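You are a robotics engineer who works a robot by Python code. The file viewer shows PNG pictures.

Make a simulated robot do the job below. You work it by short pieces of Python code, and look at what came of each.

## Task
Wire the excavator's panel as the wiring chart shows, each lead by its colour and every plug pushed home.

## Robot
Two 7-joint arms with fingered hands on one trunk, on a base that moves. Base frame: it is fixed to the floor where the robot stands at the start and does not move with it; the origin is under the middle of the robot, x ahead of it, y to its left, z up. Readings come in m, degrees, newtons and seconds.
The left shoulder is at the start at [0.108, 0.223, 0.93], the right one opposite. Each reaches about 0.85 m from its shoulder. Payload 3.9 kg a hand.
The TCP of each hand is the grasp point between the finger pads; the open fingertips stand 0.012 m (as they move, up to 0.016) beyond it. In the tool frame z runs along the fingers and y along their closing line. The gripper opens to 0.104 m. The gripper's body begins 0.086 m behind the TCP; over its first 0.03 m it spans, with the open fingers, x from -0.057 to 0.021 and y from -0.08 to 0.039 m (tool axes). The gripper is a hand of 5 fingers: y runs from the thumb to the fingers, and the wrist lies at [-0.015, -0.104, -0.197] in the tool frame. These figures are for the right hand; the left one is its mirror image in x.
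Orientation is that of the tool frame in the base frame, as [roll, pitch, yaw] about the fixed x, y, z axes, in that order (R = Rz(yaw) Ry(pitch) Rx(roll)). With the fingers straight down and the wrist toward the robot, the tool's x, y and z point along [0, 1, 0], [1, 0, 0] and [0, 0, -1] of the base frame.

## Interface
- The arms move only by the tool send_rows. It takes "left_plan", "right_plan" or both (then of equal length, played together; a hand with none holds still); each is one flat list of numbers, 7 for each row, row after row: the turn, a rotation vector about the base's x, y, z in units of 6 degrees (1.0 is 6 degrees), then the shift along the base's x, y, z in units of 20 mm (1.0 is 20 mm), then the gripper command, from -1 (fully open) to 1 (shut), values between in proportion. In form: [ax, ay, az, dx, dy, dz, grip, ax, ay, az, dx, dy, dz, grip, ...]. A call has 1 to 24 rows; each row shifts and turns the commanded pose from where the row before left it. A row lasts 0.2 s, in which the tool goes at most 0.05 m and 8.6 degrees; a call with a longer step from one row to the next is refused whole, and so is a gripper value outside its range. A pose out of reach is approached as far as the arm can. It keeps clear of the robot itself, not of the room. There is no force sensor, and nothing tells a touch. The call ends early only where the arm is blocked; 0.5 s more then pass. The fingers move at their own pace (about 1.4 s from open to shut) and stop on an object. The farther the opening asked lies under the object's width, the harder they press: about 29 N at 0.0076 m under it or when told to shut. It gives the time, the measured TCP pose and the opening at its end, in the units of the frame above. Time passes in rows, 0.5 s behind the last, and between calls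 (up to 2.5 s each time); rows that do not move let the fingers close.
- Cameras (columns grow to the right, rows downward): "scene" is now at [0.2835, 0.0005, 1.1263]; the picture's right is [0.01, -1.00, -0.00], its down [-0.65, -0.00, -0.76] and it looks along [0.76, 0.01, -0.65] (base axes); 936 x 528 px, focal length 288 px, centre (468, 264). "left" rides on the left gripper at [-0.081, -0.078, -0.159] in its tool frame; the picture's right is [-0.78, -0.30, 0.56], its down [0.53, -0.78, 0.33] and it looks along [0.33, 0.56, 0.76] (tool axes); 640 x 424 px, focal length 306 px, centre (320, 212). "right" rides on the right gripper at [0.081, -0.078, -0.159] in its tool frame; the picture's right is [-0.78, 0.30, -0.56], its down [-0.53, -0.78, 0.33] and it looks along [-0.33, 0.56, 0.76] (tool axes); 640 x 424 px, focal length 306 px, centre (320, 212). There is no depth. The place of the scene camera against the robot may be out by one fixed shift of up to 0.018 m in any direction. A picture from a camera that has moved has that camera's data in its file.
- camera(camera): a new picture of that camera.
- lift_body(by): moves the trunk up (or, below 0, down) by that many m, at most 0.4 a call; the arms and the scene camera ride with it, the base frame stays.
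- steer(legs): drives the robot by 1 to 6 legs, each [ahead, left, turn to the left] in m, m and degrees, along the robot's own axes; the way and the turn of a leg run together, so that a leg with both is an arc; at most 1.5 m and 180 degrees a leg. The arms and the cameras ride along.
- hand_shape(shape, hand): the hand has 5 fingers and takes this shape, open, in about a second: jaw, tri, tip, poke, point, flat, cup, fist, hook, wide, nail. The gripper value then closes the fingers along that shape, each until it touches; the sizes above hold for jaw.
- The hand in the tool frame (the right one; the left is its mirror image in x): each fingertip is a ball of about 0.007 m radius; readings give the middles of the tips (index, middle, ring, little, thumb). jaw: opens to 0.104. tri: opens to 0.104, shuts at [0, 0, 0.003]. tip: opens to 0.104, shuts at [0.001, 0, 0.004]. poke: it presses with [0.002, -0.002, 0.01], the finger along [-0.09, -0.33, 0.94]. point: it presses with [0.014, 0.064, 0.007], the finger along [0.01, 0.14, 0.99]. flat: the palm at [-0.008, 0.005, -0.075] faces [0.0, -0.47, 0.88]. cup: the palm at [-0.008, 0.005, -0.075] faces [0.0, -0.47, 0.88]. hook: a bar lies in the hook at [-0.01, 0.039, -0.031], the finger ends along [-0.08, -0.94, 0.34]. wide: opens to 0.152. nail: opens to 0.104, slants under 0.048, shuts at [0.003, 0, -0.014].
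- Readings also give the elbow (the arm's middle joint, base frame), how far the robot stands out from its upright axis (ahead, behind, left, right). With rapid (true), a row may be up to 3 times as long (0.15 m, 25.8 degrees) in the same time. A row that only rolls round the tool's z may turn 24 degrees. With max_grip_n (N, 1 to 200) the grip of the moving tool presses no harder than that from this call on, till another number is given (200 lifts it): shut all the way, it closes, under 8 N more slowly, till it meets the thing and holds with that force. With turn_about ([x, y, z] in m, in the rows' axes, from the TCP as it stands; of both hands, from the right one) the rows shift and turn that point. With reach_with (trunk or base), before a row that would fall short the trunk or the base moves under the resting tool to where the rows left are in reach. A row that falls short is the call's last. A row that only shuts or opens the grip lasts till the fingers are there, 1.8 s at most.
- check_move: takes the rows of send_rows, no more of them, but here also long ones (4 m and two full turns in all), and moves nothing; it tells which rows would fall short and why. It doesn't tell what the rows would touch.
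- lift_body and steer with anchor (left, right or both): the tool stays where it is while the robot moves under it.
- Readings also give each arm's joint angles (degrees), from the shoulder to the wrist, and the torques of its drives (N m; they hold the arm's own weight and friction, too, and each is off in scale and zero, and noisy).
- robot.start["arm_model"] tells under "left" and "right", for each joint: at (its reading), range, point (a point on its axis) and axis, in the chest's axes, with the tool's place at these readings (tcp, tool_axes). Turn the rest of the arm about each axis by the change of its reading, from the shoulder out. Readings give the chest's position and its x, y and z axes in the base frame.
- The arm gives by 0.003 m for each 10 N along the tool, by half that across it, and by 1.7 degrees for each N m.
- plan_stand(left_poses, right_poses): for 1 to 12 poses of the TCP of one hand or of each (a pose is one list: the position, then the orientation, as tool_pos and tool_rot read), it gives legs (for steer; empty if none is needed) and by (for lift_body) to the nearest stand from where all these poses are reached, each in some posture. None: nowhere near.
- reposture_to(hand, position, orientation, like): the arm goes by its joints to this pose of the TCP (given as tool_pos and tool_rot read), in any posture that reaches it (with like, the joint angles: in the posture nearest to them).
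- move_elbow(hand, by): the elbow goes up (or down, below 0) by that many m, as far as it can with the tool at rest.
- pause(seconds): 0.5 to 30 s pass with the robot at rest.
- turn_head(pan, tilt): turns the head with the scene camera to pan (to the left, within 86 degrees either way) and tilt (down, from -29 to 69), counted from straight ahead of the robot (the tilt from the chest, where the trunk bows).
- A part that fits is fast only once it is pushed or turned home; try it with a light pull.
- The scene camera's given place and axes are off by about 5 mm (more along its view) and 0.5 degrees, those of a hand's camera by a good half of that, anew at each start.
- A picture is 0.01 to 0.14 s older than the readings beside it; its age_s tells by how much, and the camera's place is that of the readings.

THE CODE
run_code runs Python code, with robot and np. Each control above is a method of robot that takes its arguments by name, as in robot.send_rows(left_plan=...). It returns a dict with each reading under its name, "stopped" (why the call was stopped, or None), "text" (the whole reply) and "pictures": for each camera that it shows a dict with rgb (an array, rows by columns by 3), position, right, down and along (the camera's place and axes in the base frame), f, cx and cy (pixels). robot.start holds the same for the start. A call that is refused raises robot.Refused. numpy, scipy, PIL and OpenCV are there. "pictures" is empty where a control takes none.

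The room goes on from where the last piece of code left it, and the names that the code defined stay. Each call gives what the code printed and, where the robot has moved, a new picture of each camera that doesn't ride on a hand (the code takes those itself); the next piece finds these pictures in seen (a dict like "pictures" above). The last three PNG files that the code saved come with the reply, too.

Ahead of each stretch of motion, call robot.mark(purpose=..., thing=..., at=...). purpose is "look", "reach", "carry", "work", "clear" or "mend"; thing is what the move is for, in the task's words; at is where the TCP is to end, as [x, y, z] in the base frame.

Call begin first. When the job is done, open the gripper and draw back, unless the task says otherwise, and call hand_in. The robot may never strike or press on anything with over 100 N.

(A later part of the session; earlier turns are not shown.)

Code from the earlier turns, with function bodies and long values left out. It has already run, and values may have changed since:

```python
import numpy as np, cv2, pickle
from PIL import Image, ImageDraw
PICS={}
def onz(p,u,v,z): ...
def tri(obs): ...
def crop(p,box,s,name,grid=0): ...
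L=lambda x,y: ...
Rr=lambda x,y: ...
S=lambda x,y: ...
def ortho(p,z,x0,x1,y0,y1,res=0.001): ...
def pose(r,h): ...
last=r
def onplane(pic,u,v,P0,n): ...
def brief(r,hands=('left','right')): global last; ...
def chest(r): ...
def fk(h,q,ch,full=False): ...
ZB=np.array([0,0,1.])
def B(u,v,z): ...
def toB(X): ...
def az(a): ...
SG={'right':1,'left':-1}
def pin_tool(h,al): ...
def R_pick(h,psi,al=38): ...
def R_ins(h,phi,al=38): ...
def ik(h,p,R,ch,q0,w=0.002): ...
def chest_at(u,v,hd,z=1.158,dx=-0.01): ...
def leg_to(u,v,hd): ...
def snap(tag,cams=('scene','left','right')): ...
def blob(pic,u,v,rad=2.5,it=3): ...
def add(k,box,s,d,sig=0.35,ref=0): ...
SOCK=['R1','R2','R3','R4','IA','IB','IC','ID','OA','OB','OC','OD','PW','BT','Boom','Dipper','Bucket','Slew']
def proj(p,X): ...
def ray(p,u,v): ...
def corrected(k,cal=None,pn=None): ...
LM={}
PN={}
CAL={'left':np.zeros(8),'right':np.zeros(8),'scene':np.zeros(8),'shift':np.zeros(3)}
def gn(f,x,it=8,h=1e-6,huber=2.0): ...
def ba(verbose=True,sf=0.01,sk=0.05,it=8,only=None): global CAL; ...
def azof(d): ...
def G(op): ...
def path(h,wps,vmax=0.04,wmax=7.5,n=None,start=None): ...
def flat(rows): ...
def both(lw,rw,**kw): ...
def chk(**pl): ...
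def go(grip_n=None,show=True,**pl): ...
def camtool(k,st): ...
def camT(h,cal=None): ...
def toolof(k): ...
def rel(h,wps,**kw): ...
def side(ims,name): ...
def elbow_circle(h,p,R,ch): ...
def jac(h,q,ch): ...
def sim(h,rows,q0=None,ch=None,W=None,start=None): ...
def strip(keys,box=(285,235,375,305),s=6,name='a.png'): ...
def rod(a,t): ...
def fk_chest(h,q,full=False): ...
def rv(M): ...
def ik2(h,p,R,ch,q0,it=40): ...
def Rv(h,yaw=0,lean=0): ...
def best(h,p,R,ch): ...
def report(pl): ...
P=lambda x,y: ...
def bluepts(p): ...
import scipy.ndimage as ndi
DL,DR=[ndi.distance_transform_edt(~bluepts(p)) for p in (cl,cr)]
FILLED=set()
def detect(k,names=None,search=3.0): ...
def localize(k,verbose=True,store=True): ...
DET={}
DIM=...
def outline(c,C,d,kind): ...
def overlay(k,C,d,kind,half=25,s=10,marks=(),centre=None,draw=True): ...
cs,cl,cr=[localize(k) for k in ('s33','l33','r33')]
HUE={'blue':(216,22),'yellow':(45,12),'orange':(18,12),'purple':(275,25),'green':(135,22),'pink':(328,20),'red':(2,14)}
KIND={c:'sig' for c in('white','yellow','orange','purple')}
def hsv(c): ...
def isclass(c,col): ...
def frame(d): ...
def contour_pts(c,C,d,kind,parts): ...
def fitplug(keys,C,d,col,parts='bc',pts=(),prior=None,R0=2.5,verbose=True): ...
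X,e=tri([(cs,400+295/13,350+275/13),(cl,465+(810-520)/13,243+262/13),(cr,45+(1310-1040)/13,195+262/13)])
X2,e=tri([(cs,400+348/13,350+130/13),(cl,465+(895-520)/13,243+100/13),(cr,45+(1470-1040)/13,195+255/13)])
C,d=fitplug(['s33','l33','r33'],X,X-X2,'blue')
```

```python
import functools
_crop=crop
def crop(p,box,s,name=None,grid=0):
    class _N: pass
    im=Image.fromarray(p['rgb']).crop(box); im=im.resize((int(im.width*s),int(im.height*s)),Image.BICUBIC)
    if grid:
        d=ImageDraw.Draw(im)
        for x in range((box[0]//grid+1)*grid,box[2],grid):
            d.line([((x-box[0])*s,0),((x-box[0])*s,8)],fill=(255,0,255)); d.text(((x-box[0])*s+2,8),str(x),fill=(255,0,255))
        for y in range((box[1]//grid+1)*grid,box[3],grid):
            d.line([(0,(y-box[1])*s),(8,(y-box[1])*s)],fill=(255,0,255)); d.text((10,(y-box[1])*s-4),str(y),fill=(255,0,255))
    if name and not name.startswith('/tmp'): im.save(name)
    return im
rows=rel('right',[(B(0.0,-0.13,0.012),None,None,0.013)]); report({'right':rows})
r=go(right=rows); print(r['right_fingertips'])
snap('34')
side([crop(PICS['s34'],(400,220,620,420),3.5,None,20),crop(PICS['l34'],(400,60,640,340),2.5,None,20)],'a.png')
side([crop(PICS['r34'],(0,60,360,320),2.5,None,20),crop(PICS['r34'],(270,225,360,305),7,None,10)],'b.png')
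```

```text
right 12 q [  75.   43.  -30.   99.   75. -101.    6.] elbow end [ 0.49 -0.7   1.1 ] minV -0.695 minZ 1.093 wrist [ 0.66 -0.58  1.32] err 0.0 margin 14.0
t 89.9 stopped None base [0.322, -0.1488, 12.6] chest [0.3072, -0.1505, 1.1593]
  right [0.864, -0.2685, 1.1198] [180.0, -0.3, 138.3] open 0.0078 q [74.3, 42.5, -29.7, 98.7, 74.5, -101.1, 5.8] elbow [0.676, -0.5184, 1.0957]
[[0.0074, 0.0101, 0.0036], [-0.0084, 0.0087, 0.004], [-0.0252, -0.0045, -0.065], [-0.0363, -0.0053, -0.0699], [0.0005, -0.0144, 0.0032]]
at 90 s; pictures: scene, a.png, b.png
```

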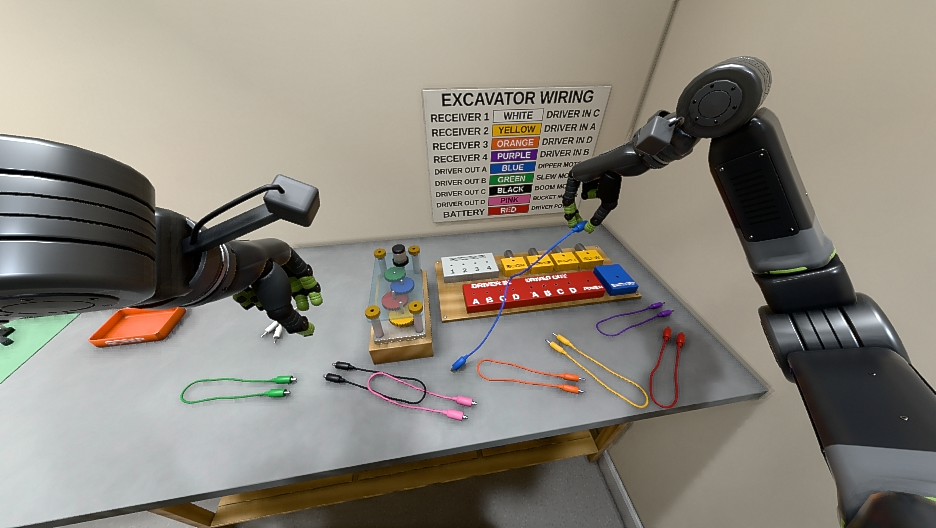

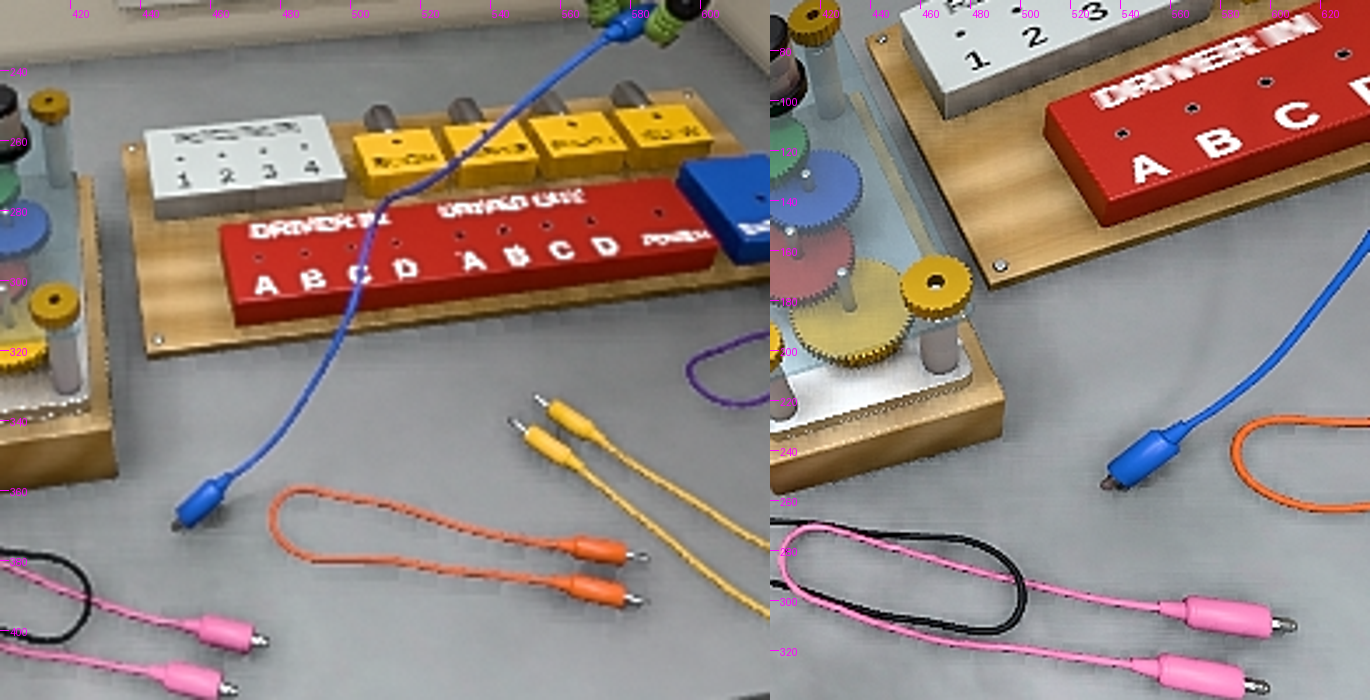

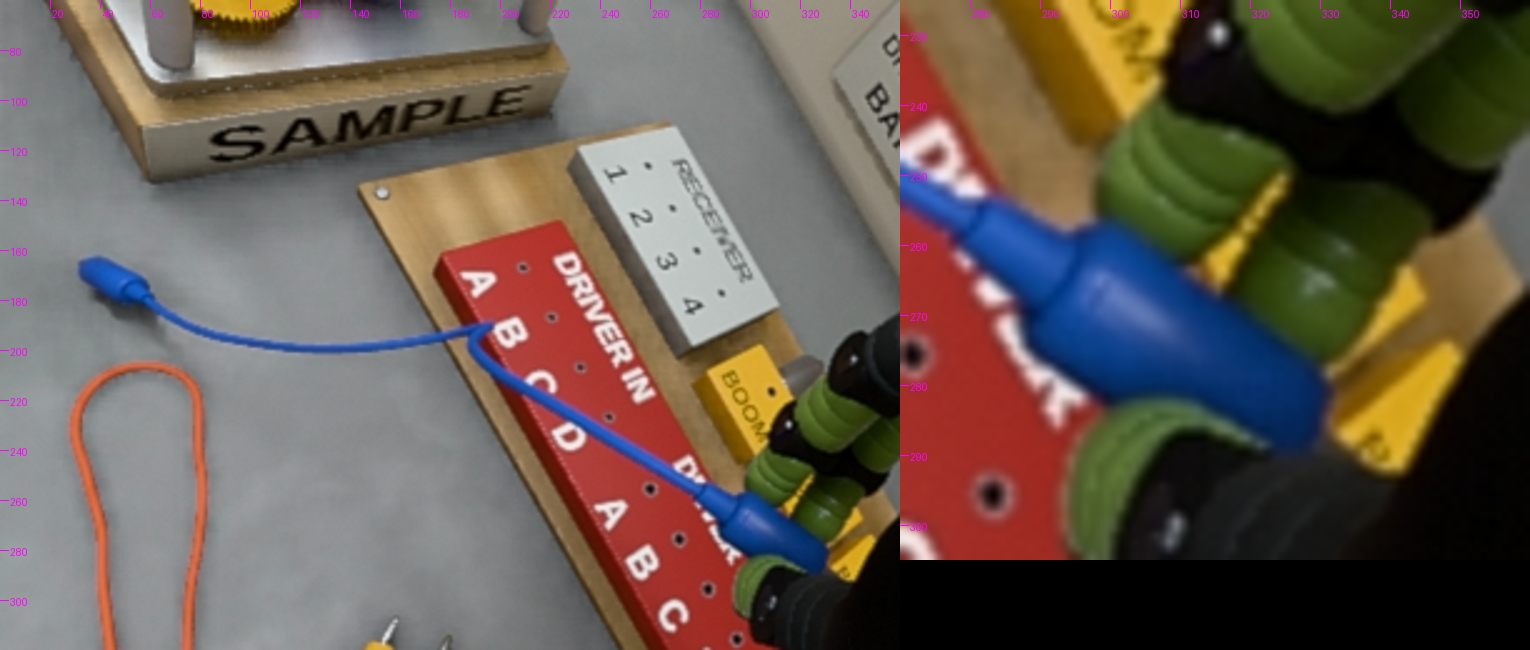

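```python
rows=rel('right',[(B(0.0,0.0,0.075),None,None,0.008)]); report({'right':rows})
r=go(right=rows); print(r['right_fingertips'])
```

```text
right 11 q [  87.   38.  -31.   90.   76. -108.    6.] elbow end [ 0.51 -0.68  1.15] minV -0.694 minZ 1.098 wrist [ 0.66 -0.58  1.39] err 0.0 margin 7.0
t 93.6 stopped None base [0.322, -0.1488, 12.6] chest [0.3082, -0.1502, 1.1575]
  right [0.8637, -0.2679, 1.1945] [180.0, -0.3, 138.3] open 0.0078 q [92.1, 43.8, -41.3, 90.2, 83.2, -101.2, 7.0] elbow [0.6801, -0.52, 1.167]
[[0.0074, 0.0101, 0.0036], [-0.0084, 0.0087, 0.004], [-0.0252, -0.0045, -0.065], [-0.0363, -0.0053, -0.0699], [0.0005, -0.0144, 0.0032]]
at 94 s; pictures: scene
```

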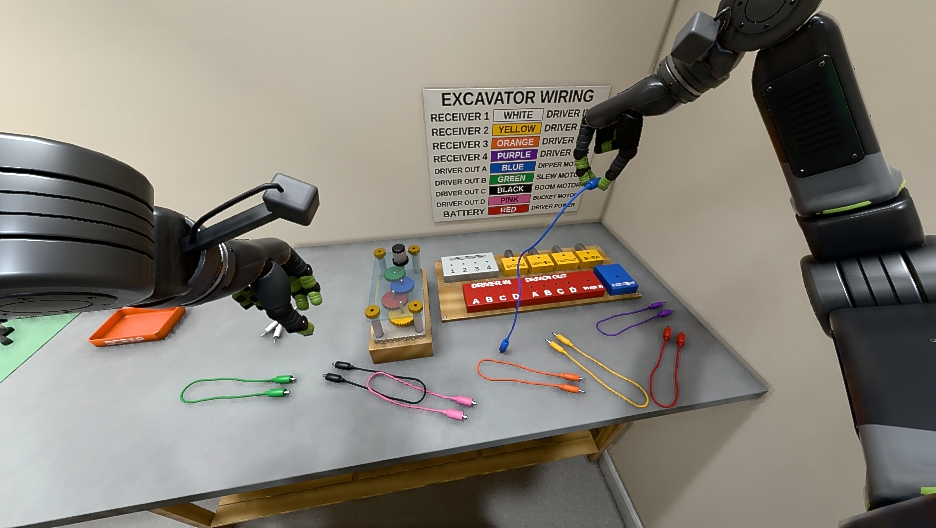

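```python
snap('35')
side([crop(PICS['s35'],(420,180,620,400),3.2,None,20),crop(PICS['l35'],(420,40,640,320),2.5,None,20)],'a.png')
side([crop(PICS['r35'],(0,100,360,360),2.5,None,20),crop(PICS['r35'],(270,225,360,305),7,None,10)],'b.png')
```

```text
at 94 s; pictures: a.png, b.png
```

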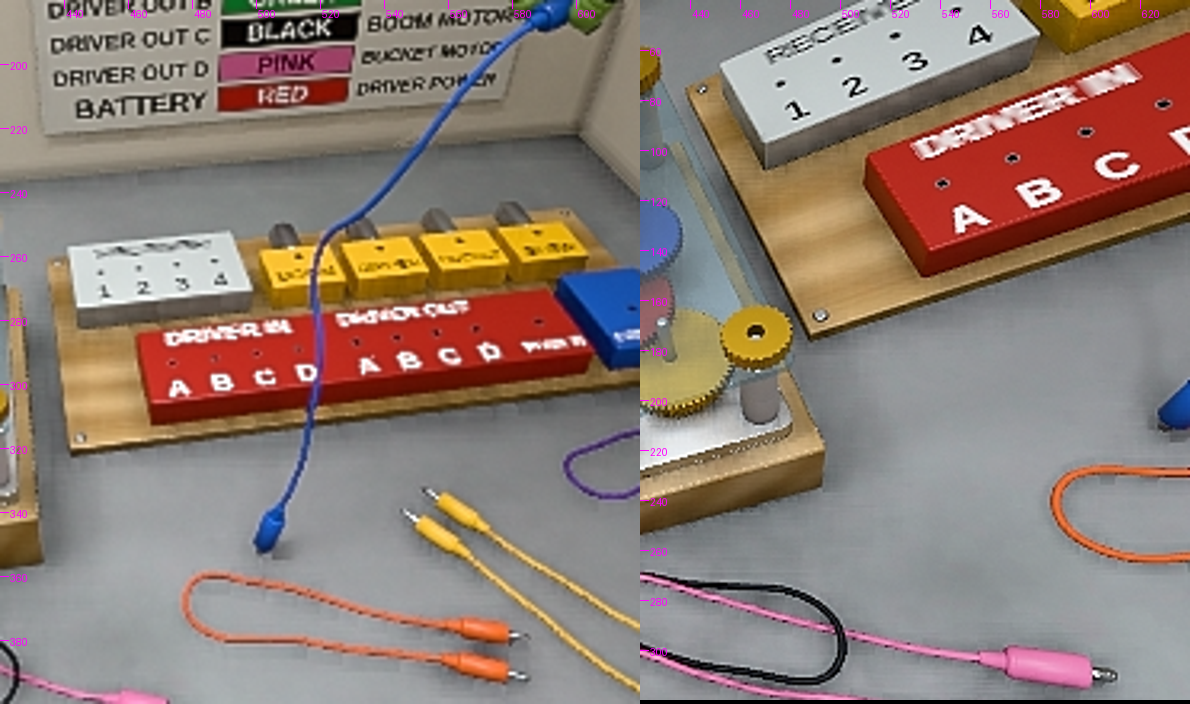

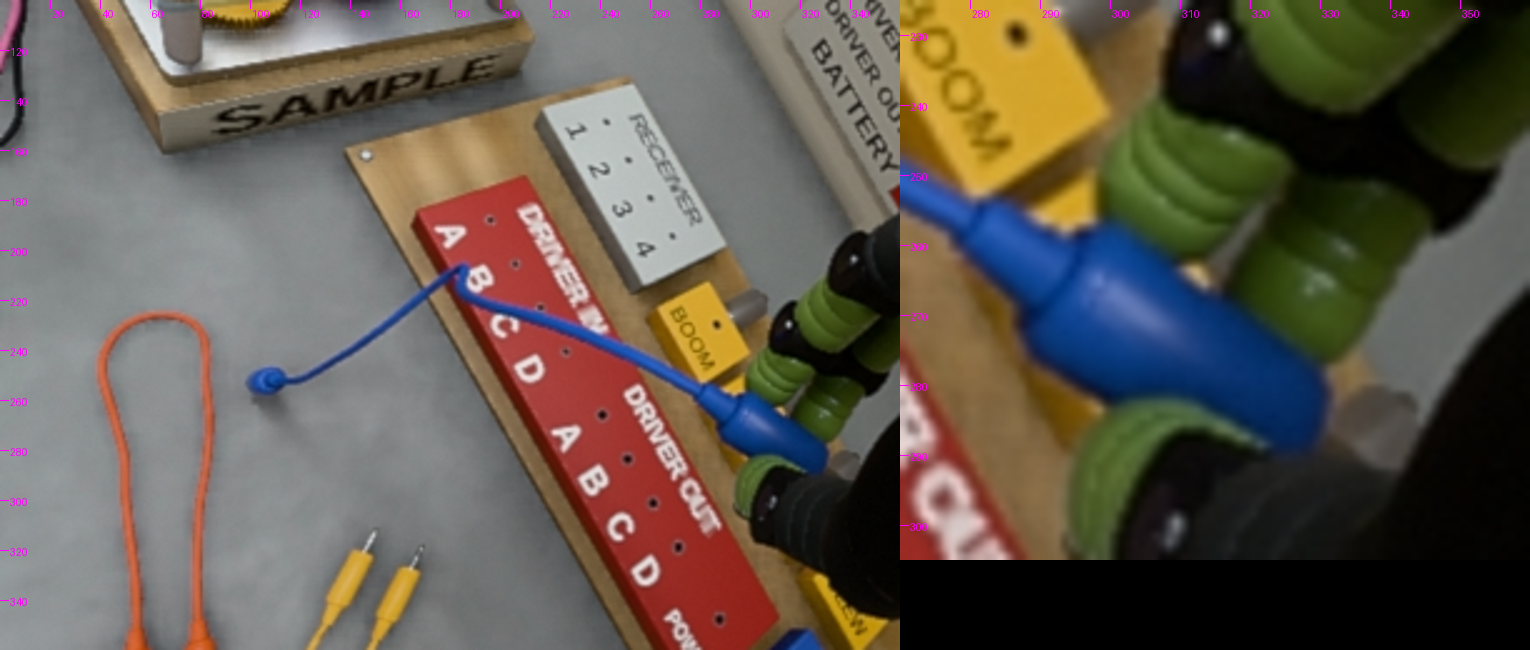

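```python
cs,cl,cr=[localize(k) for k in ('s35','l35','r35')]
X,e=tri([(cs,420+269/3.2,180+532/3.2),(cr,265/2.5,100+381/2.5)]); print(toB(X),e)
C,d=fitplug(['s35','r35','l35'],X,B(-0.1,0.15,-1),'blue')
print('beta',np.degrees(np.arcsin(-d[2])),'psi',azof(d),'tip',toB(C+d*0.023))
side([overlay(k,C,d,'pow',20,13) for k in ('s35','l35','r35')],'c.png')
def cord3d(ka,kb,col,pix):
    ca,cb=corrected(ka),corrected(kb); m=isclass(cb['rgb'].reshape(-1,3),col).reshape(cb['rgb'].shape[:2]); D=ndi.distance_transform_edt(~m)
    for u,v in pix:
        o,dd=ray(ca,u,v); s=np.arange(0.25,0.7,0.001); Pp=o+np.outer(s,dd); uv=proj(cb,Pp); b=ndi.map_coordinates(D,[uv[:,1]-.5,uv[:,0]-.5],order=1,cval=99); b[Pp[:,2]<0.85]=99
        i=np.where(b<=b.min()+0.2)[0]; print(toB(Pp[i[0]]).round(3),toB(Pp[i[-1]]).round(3),b.min().round(1))
cord3d('s35','r35','blue',[(420+x/3.2,180+y/3.2) for x,y in [(300,470),(315,400),(317,320),(322,245),(390,185),(460,95)]])
```

```text
s35 21 marks rms 0.15 pn [-0.3 -0.1 -0.1] [ 0.   -0.   -0.01]
l35 12 marks rms 0.15 pn [ 0.2 -0.7 -0.5] [0.05 0.01 0.1 ]
r35 18 marks rms 0.23 pn [-0.1 -1.4 -0.9] [-0.12  0.03 -0.1 ]
[ 0.6937 -0.386   0.8719] [array([-0., -0.]), array([-0.,  0.])]
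fit n [43, 42, 19] rms 0.7 C [ 0.6938 -0.3867  0.8725] d [-0.013  0.198 -0.98 ] sd mm [0.1  0.07 0.32] deg [0.6 0.4]
beta 78.53727653652811 psi 93.81412184593485 tip [ 0.6935 -0.3822  0.85  ]
[ 0.684 -0.396  0.944] [ 0.701 -0.404  0.92 ] 0.0
[ 0.709 -0.409  0.974] [ 0.712 -0.411  0.97 ] 0.0
[ 0.728 -0.411  1.019] [ 0.731 -0.413  1.016] 0.0
[ 0.745 -0.415  1.059] [ 0.746 -0.415  1.058] 0.0
[ 0.712 -0.431  1.119] [ 0.754 -0.453  1.089] 0.0
[ 0.692 -0.444  1.178] [ 0.735 -0.47   1.152] 0.0
at 94 s; pictures: c.png
```

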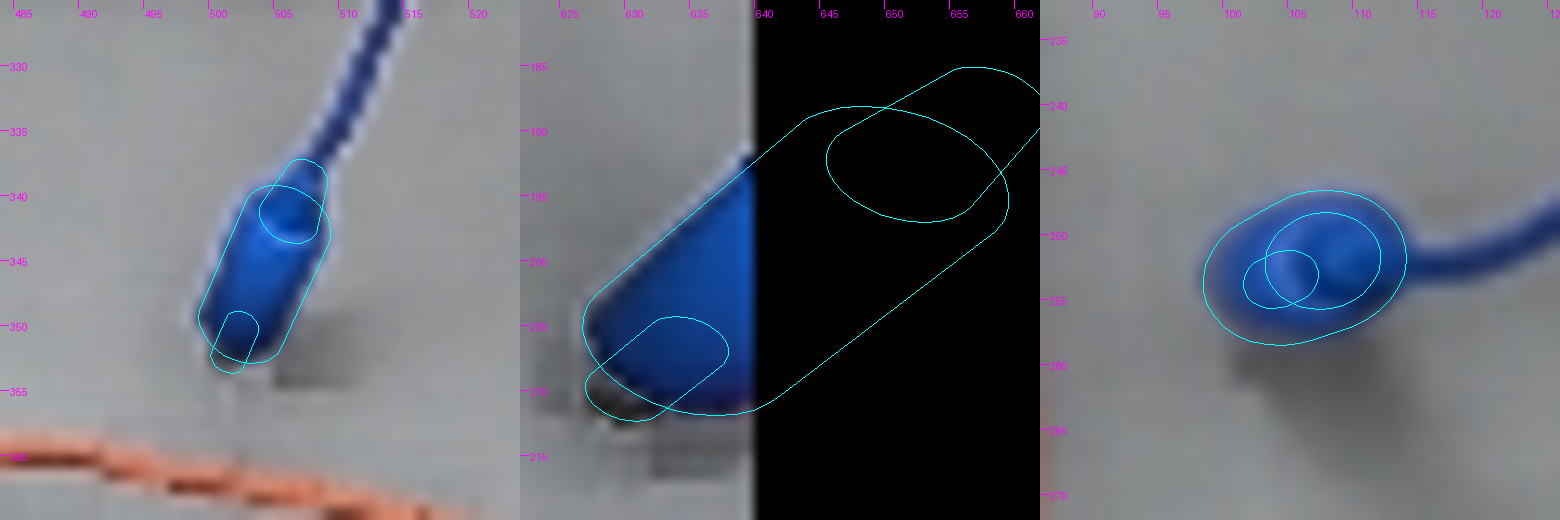

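```python
def R_groove(h,d,yaw,al):
    """tool frame for a plug with pin direction d: pin=(-sx*cos al,0,sin al), tool y as near azimuth yaw as can be"""
    y=az(yaw); y=y-d*(y@d); y/=np.linalg.norm(y); R=np.stack([np.cross(y,d),y,d],1)
    return R@rod([0,1,0],np.radians(90-al)*SG[h])
Rg=R_groove('left',d,5,72); print(Rg.T@d,toB(Rg[:,2]))
GROOVE=np.array([0,0.0005,0.0035])
tgt=C-d*0.001-Rg@GROOVE; sidev=Rg[:,0]-ZB*Rg[2,0]
pre=tgt+sidev*0.04+ZB*0.012
robot.mark(purpose='reach',thing='blue lead, second plug',at=tgt.tolist())
rows=path('left',[(B(0.645,-0.30,1.03),Rg,G(0.036)),(pre,Rg,G(0.036),0.03)]); report({'left':rows}); r=chk(left=rows)
r=go(left=rows); print(r['left_fingertips'],r['right_fingertips'])
snap('36')
cs,cl,cr=[localize(k) for k in ('s36','l36','r36')]
side([overlay('s36',C,d,'pow',30,8),overlay('l36',C,d,'pow',60,5),overlay('r36',C,d,'pow',30,8)],'c.png')
```

```text
[0.309  0.     0.9511] [ 0.0138 -0.1131 -0.9935]
left 12 q [  89.    7. -100.  105.   46.  -89.  114.] elbow end [ 0.63 -0.02  1.13] minV -0.022 minZ 1.129 wrist [ 0.58 -0.32  1.08] err 0.0 margin 6.0
every row is in reach
left fingertips at the last pose, as now bent (base frame): [[0.786, -0.123, 0.885], [0.779, -0.107, 0.884], [0.743, -0.097, 0.94], [0.737, -0.086, 0.945], [0.741, -0.132, 0.885]]
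t 97.3 stopped None base [0.322, -0.1488, 12.6] chest [0.3084, -0.1525, 1.159]
  left [0.7622, -0.1239, 0.8874] [179.8, 6.4, 112.4] open 0.0362 q [95.1, 6.1, -105.5, 105.8, 50.6, -84.6, 118.7] elbow [0.6137, 0.1604, 1.1629]
[[-0.009, 0.0252, 0.0044], [0.0077, 0.0253, 0.0041], [0.0253, -0.0063, -0.0557], [0.0374, -0.0081, -0.0622], [-0.0001, -0.0255, 0.0034]] [[0.0074, 0.0101, 0.0036], [-0.0093, 0.0073, 0.0035], [-0.0252, -0.0045, -0.065], [-0.0363, -0.0053, -0.0699], [0.0005, -0.0144, 0.0032]]
s36 19 marks rms 0.21 pn [-0.5 -0.1  0.3] [-0.03  0.01  0.01]
l36 10 marks rms 0.21 pn [ 1.  -0.5 -1.2] [ 0.04 -0.04  0.02]
r36 18 marks rms 0.19 pn [ 0.2 -0.4 -0.6] [-0.02 -0.02 -0.05]
at 97 s; pictures: scene, c.png
```

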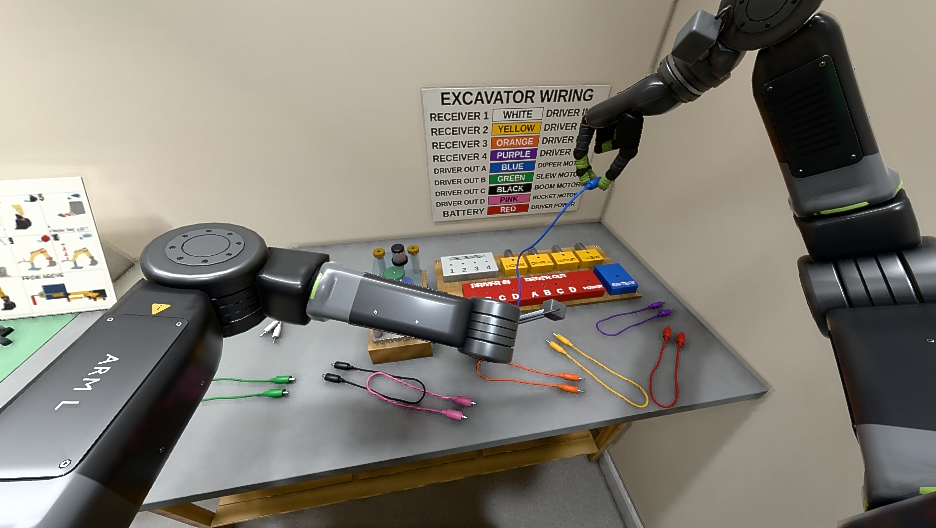

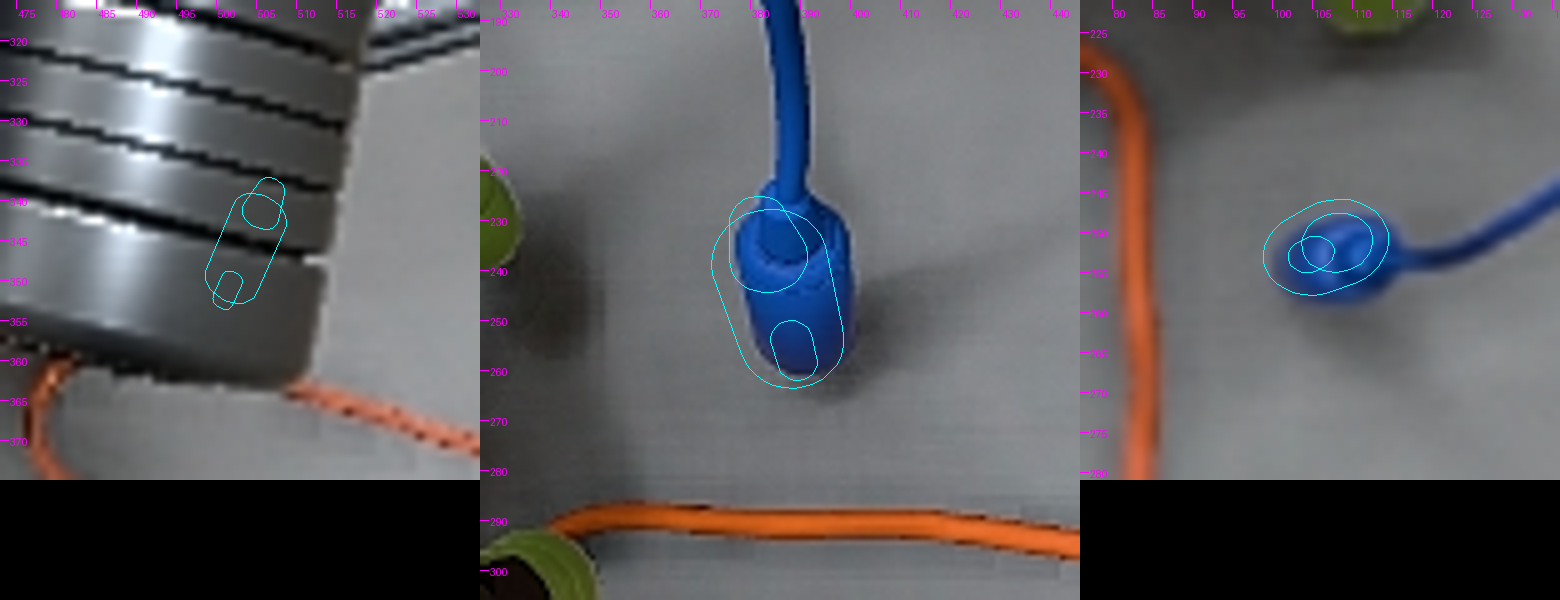

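```python
DIM['pow'].update(rb=0.0066,lb=0.0265,lp=0.009,r1=0.0043,r2=0.003)
C,d=fitplug(['l36','r36'],C+B(0.002,-0.002,0),d,'blue',R0=4)
t,R=toolof('l36'); print(R.T@(C-t),R.T@d)
dv=C-d*0.001-R@GROOVE-t; print(toB(dv))
r=go(left=rel('left',[(dv*[0.6,0.6,1],None,None,0.014),(dv,None,G(0.026),0.008)]),grip_n=10); print(r['left_fingertips'])
snap('37',('left','right'))
r=go(left=np.array([[0,0,0,0,0,0,1.0]]),grip_n=10); print(r['left_fingertips'],r['right_fingertips'])
snap('38',('left','right'))
side([crop(PICS['l37'],(275,205,375,325),6,None,10),crop(PICS['l38'],(275,205,375,325),6,None,10),crop(PICS['r38'],(75,215,145,295),7,None,10)],'a.png')
```

```text
fit n [41, 42] rms 0.91 C [ 0.6939 -0.3898  0.8744] d [-0.054  0.254 -0.966] sd mm [0.23 0.18 0.68] deg [0.6 0.3]
[-0.0417 -0.0012  0.0176] [ 0.3629 -0.0363  0.9311]
[ 0.0022 -0.0433 -0.0085]
t 99.0 stopped None base [0.322, -0.1488, 12.6] chest [0.3084, -0.1528, 1.159]
  left [0.7783, -0.1639, 0.8796] [179.8, 6.3, 112.5] open 0.0275 q [92.8, -0.9, -104.6, 97.3, 50.6, -84.6, 117.3] elbow [0.6212, 0.1218, 1.1507]
[[-0.0087, 0.0203, 0.0043], [0.0089, 0.0204, 0.0043], [0.0244, -0.0071, -0.0557], [0.0361, -0.008, -0.0611], [-0.0003, -0.021, 0.0029]]
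t 100.3 stopped None base [0.322, -0.1488, 12.6] chest [0.3084, -0.1528, 1.1589]
  left [0.7784, -0.1636, 0.8798] [179.7, 6.3, 112.5] open 0.0061 q [92.8, -0.9, -104.6, 97.4, 50.6, -84.6, 117.3] elbow [0.6224, 0.1201, 1.1512]
[[-0.0093, 0.0084, 0.0034], [0.0086, 0.0077, 0.0043], [0.0247, -0.0071, -0.0562], [0.0352, -0.0083, -0.0624], [-0.0001, -0.0125, 0.0023]] [[0.0074, 0.0101, 0.0036], [-0.0094, 0.0089, 0.0039], [-0.0252, -0.0045, -0.065], [-0.0363, -0.0053, -0.0699], [-0.0014, -0.0145, 0.0033]]
at 100 s; pictures: scene, a.png
```

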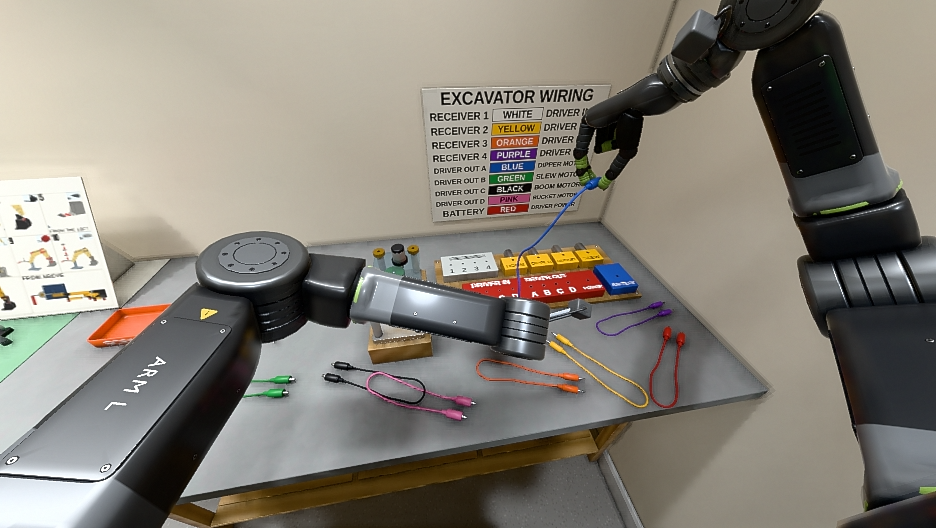

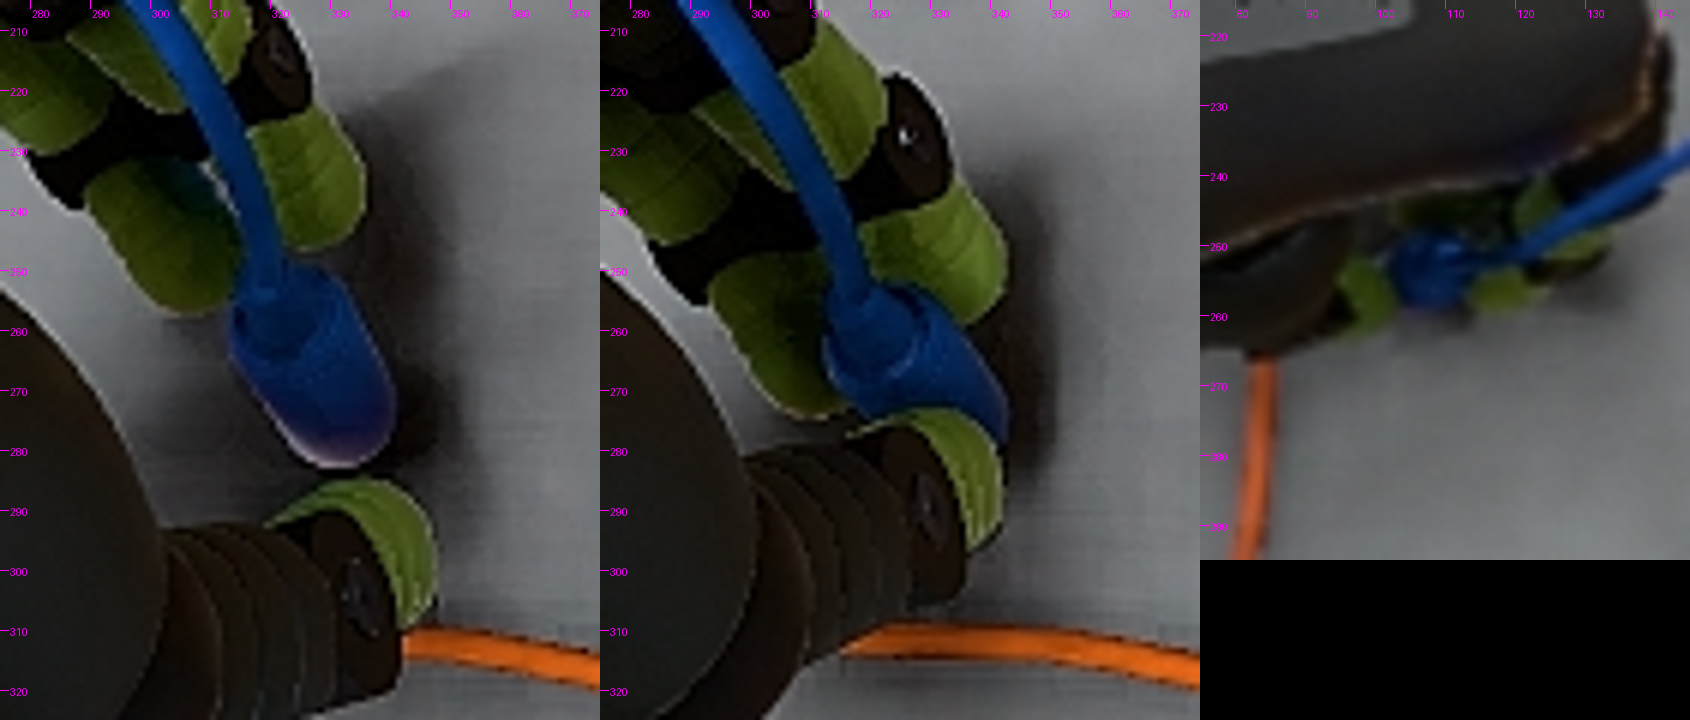

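```python
HS=np.array([[0,0,0.002,0.018],[0,0.035,-0.03,0.022],[0,-0.022,-0.035,0.018],[-0.035,0.012,-0.05,0.025],[-0.002,0.028,-0.07,0.026],[-0.03,0.015,-0.08,0.028],[0,-0.028,-0.07,0.025],[-0.015,-0.02,-0.10,0.038],[-0.015,-0.055,-0.13,0.035],[-0.015,-0.075,-0.158,0.04],[-0.015,-0.104,-0.197,0.06],[0.081,-0.082,-0.167,0.031],[0.045,-0.078,-0.162,0.016]])
HN=['tips','fing','thumb','little','mcp','mcp2','thenar','palm','cuff','flange','wrist','cam','bracket','fa1','fa2','fa3','elbow','ua']
def spheres(h,q,ch):
    p,R,P,A=fk(h,q,ch,True); X=HS[:,:3]*[SG[h],1,1]; X=p+X@R.T; E,W,S=P[3],P[5],P[1]
    return np.vstack([X,[W+(E-W)*f for f in(0.25,0.5,0.75,1)],(E+S)/2]),np.r_[HS[:,3],0.048,0.048,0.05,0.065,0.06]
BOX={'gear':([0.712,-0.243,0.85],[0.93,-0.125,0.987]),'gearmotor':([0.87,-0.205,0.85],[0.905,-0.17,1.012]),'wallR':([-2,-2,0],[2,-0.85,3]),'wallB':([1.135,-2,0],[2,2,3]),'bench':([0.535,-2,0.81],[2,2,0.852]),'panel':([0.795,-0.755,0.85],[0.99,-0.29,0.8865])}
def clear(pl,show=4,skip=('tips',)):
    ch=chest(last); n=len(next(iter(pl.values()))); S={}
    for h in('left','right'):
        qs=[x[0] for x in sim(h,pl[h])] if h in pl else [last[h+'_joint angles']]*n
        S[h]=[spheres(h,q,ch) for q in qs]
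    out={}
    def put(key,v,i,det):
        if key not in out or v<out[key][0]: out[key]=(round(float(v),3),i,det)
    for i in range(n):
        (A,ra),(Bb,rb)=S['left'][i],S['right'][i]; D=np.linalg.norm(A[:,None]-Bb[None],axis=2)-ra[:,None]-rb[None]; a,b=np.unravel_index(D.argmin(),D.shape); put('arms',D.min(),i,(HN[a],HN[b]))
        for h in pl:
            X,rr=S[h][i]; X=toB(X)
            for bn,(lo,hi) in BOX.items():
                D=np.linalg.norm(np.maximum(0,np.maximum(lo-X,X-hi)),axis=1)-rr
                if bn in('bench','panel'): D[:4]=9
                put(h[0]+':'+bn,D.min(),i,HN[D.argmin()])
    print(sorted([(v[0],k,v[1],v[2]) for k,v in out.items()])[:show])
def plan(lw=None,rw=None,**kw):
    pl=both(lw,rw,**kw) if lw and rw else {'left':path('left',lw,**kw)} if lw else {'right':path('right',rw,**kw)}
    report(pl); clear(pl); return pl
RL,RR_=pose(last,'left')[1],pose(last,'right')[1]
lw=[(B(0.68,-0.335,0.96),RL),(B(0.68,-0.33,1.04),RL),(B(0.69,-0.36,1.10),RL)]
rw=[(B(0.74,-0.56,1.10),RR_),(B(0.74,-0.56,0.98),RR_),(B(0.745,-0.52,0.895),RR_)]
pl=plan(lw,rw,vmax=0.018); r=chk(**pl)
```

```text
left 19 q [114.   6. -86. 100.  74. -96. 104.] elbow end [ 0.61 -0.03  1.27] minV -0.065 minZ 1.155 wrist [ 0.58 -0.33  1.3 ] err 0.0 margin 19.0
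right 19 q [ 50.  55. -45. 105.  68. -66.   3.] elbow end [ 0.4  -0.73  1.03] minV -0.749 minZ 1.031 wrist [ 0.66 -0.59  1.09] err 0.0 margin 14.0
[(0.035, 'l:gear', 6, 'little'), (0.036, 'r:wallR', 13, 'elbow'), (0.06, 'r:panel', 18, 'mcp'), (0.074, 'arms', 10, ('cam', 'cam'))]
every row is in reach
left fingertips at the last pose, as now bent (base frame): [[0.778, -0.143, 1.096], [0.769, -0.126, 1.095], [0.746, -0.111, 1.154], [0.74, -0.101, 1.159], [0.753, -0.142, 1.096]]
right fingertips at the last pose, as now bent (base frame): [[0.867, -0.26, 0.891], [0.879, -0.272, 0.891], [0.882, -0.292, 0.96], [0.89, -0.301, 0.965], [0.857, -0.284, 0.892]]
at 100 s; pictures: scene
```

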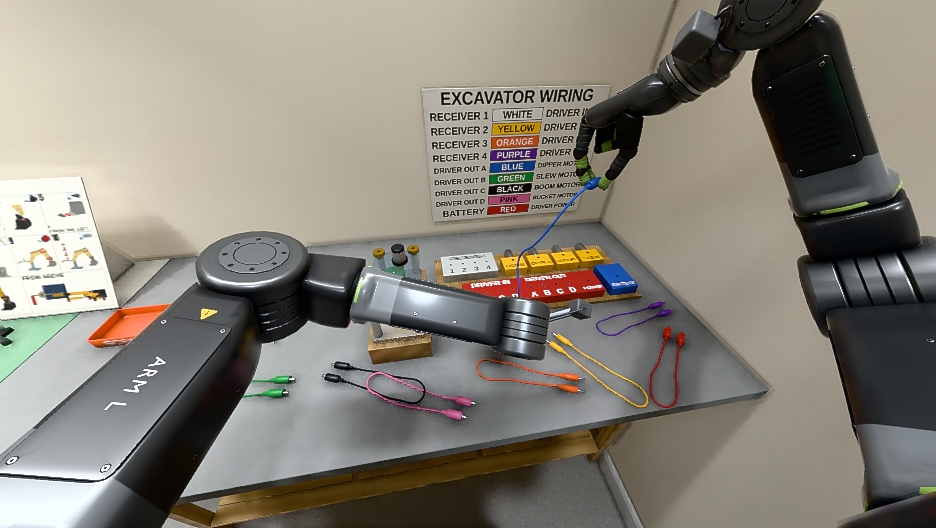

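```python
robot.mark(purpose='carry',thing='blue lead',at=B(0.69,-0.36,1.10).tolist())
rw=[(B(0.74,-0.54,1.10),RR_),(B(0.74,-0.54,0.98),RR_),(B(0.745,-0.50,0.895),RR_)]
pl=plan(lw,rw,vmax=0.018)
r=go(**pl); print(r['left_fingertips'],r['right_fingertips'])
snap('39')
side([crop(PICS['l39'],(200,100,560,400),2.2,None,20),crop(PICS['r39'],(100,100,460,400),2.2,None,20)],'a.png')
```

```text
left 19 q [114.   6. -86. 100.  74. -96. 104.] elbow end [ 0.61 -0.03  1.27] minV -0.065 minZ 1.155 wrist [ 0.58 -0.33  1.3 ] err 0.0 margin 19.0
right 19 q [ 51.  53. -46. 106.  65. -67.   6.] elbow end [ 0.41 -0.73  1.03] minV -0.744 minZ 1.027 wrist [ 0.66 -0.57  1.09] err 0.0 margin 14.0
[(0.035, 'l:gear', 6, 'little'), (0.041, 'r:wallR', 12, 'elbow'), (0.055, 'arms', 10, ('cam', 'cam')), (0.06, 'r:panel', 18, 'mcp')]
t 104.7 stopped None base [0.322, -0.1488, 12.6] chest [0.3089, -0.153, 1.1577]
  left [0.7648, -0.1366, 1.0989] [179.8, 6.3, 112.5] open 0.0041 q [114.5, 6.0, -86.5, 99.9, 74.4, -95.3, 104.5] elbow [0.5926, 0.1555, 1.2783]
  right [0.8603, -0.2546, 0.8963] [180.0, -0.3, 138.3] open 0.0073 q [52.5, 53.1, -47.6, 106.1, 65.7, -66.5, 6.5] elbow [0.6141, -0.5725, 1.0318]
[[-0.0087, 0.0097, 0.0037], [0.0094, 0.0053, 0.0043], [0.0254, -0.0043, -0.0657], [0.0373, -0.0059, -0.071], [0.0004, -0.0112, 0.0029]] [[0.0074, 0.0101, 0.0036], [-0.0094, 0.0089, 0.0039], [-0.0252, -0.0045, -0.065], [-0.0363, -0.0053, -0.0699], [-0.0003, -0.0156, 0.0034]]
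at 105 s; pictures: scene, a.png
```

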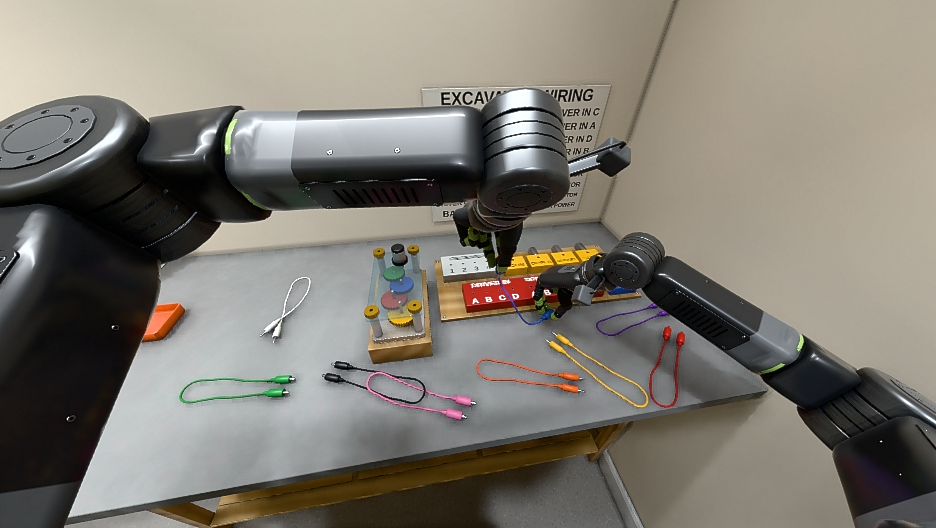

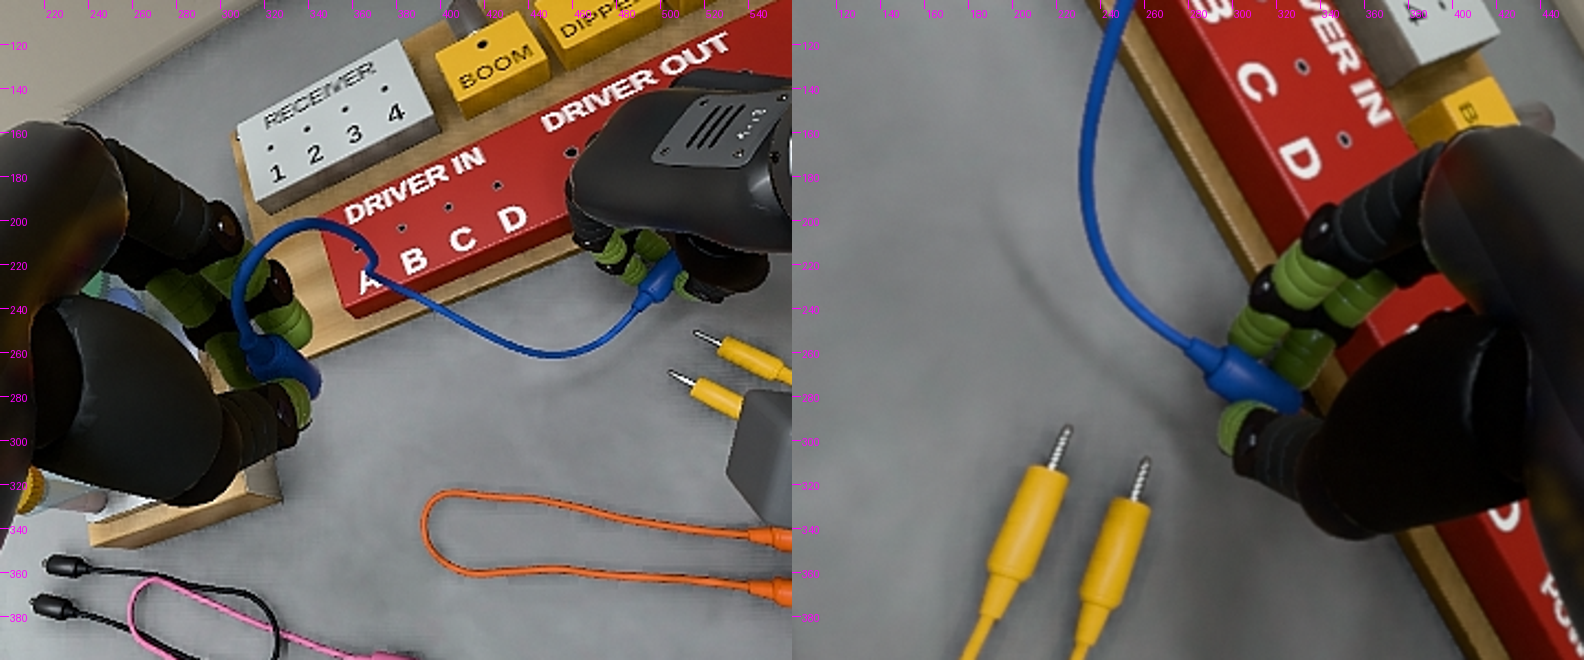

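```python
robot.mark(purpose='reach',thing='blue lead, first plug',at=B(0.74,-0.43,0.88).tolist())
r=go(right=np.array([[0,0,0,0,0,0,G(0.036)]]),show=False)
pl=plan([(pose(last,'left')[0]+B(0,0,0.035),RL)],[(B(0.745,-0.515,0.905),Rv('right',20,8))],vmax=0.012)
r=go(**pl); print(r['left_fingertips'],r['right_fingertips'])
```

```text
t 106.9 stopped None base [0.322, -0.1488, 12.6] chest [0.3091, -0.1529, 1.1577]
left 4 q [117.   6. -84.  97.  77. -97. 101.] elbow end [ 0.6  -0.03  1.29] minV -0.032 minZ 1.281 wrist [ 0.58 -0.33  1.33] err 0.0 margin 18.0
right 4 q [ 51.  55. -44. 105.  68. -66.  16.] elbow end [ 0.4  -0.74  1.03] minV -0.737 minZ 1.03 wrist [ 0.66 -0.59  1.1 ] err 0.0 margin 38.0
[(0.048, 'r:wallR', 3, 'elbow'), (0.06, 'r:panel', 0, 'mcp'), (0.084, 'arms', 0, ('tips', 'cam')), (0.091, 'r:bench', 0, 'mcp')]
t 108.4 stopped None base [0.322, -0.1488, 12.6] chest [0.3091, -0.153, 1.1577]
  left [0.7654, -0.1375, 1.1341] [179.8, 6.4, 112.5] open 0.0042 q [117.1, 5.6, -83.6, 96.5, 77.0, -97.3, 101.2] elbow [0.5852, 0.152, 1.2912]
  right [0.8646, -0.2677, 0.9034] [-179.9, -7.8, 127.4] open 0.0349 q [50.9, 54.8, -44.5, 105.0, 67.7, -66.4, 16.3] elbow [0.6059, -0.5809, 1.0321]
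[[-0.0093, 0.0098, 0.0041], [0.0083, 0.0067, 0.0041], [0.0254, -0.0043, -0.0657], [0.0373, -0.0059, -0.071], [0.0007, -0.0099, 0.0037]] [[0.0078, 0.0255, 0.0037], [-0.0076, 0.0249, 0.0039], [-0.0254, -0.0063, -0.0551], [-0.0359, -0.0074, -0.0622], [0.0001, -0.0261, 0.0027]]
at 109 s; pictures: scene
```

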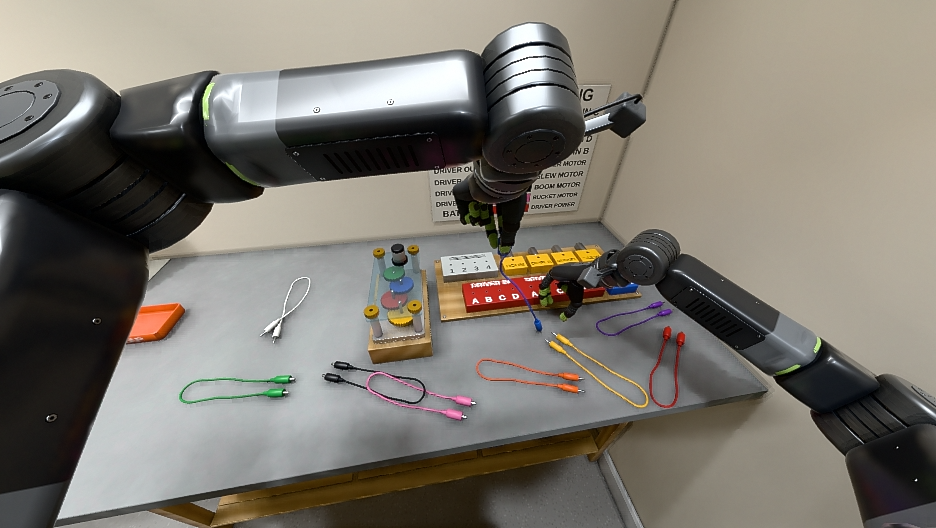

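```python
snap('40')
side([crop(PICS['l40'],(200,100,560,400),2.2,None,20),crop(PICS['r40'],(60,60,420,360),2.2,None,20)],'a.png')
crop(PICS['s40'],(460,220,580,360),5,'b.png',10)
```

```text
at 109 s; pictures: a.png, b.png
```

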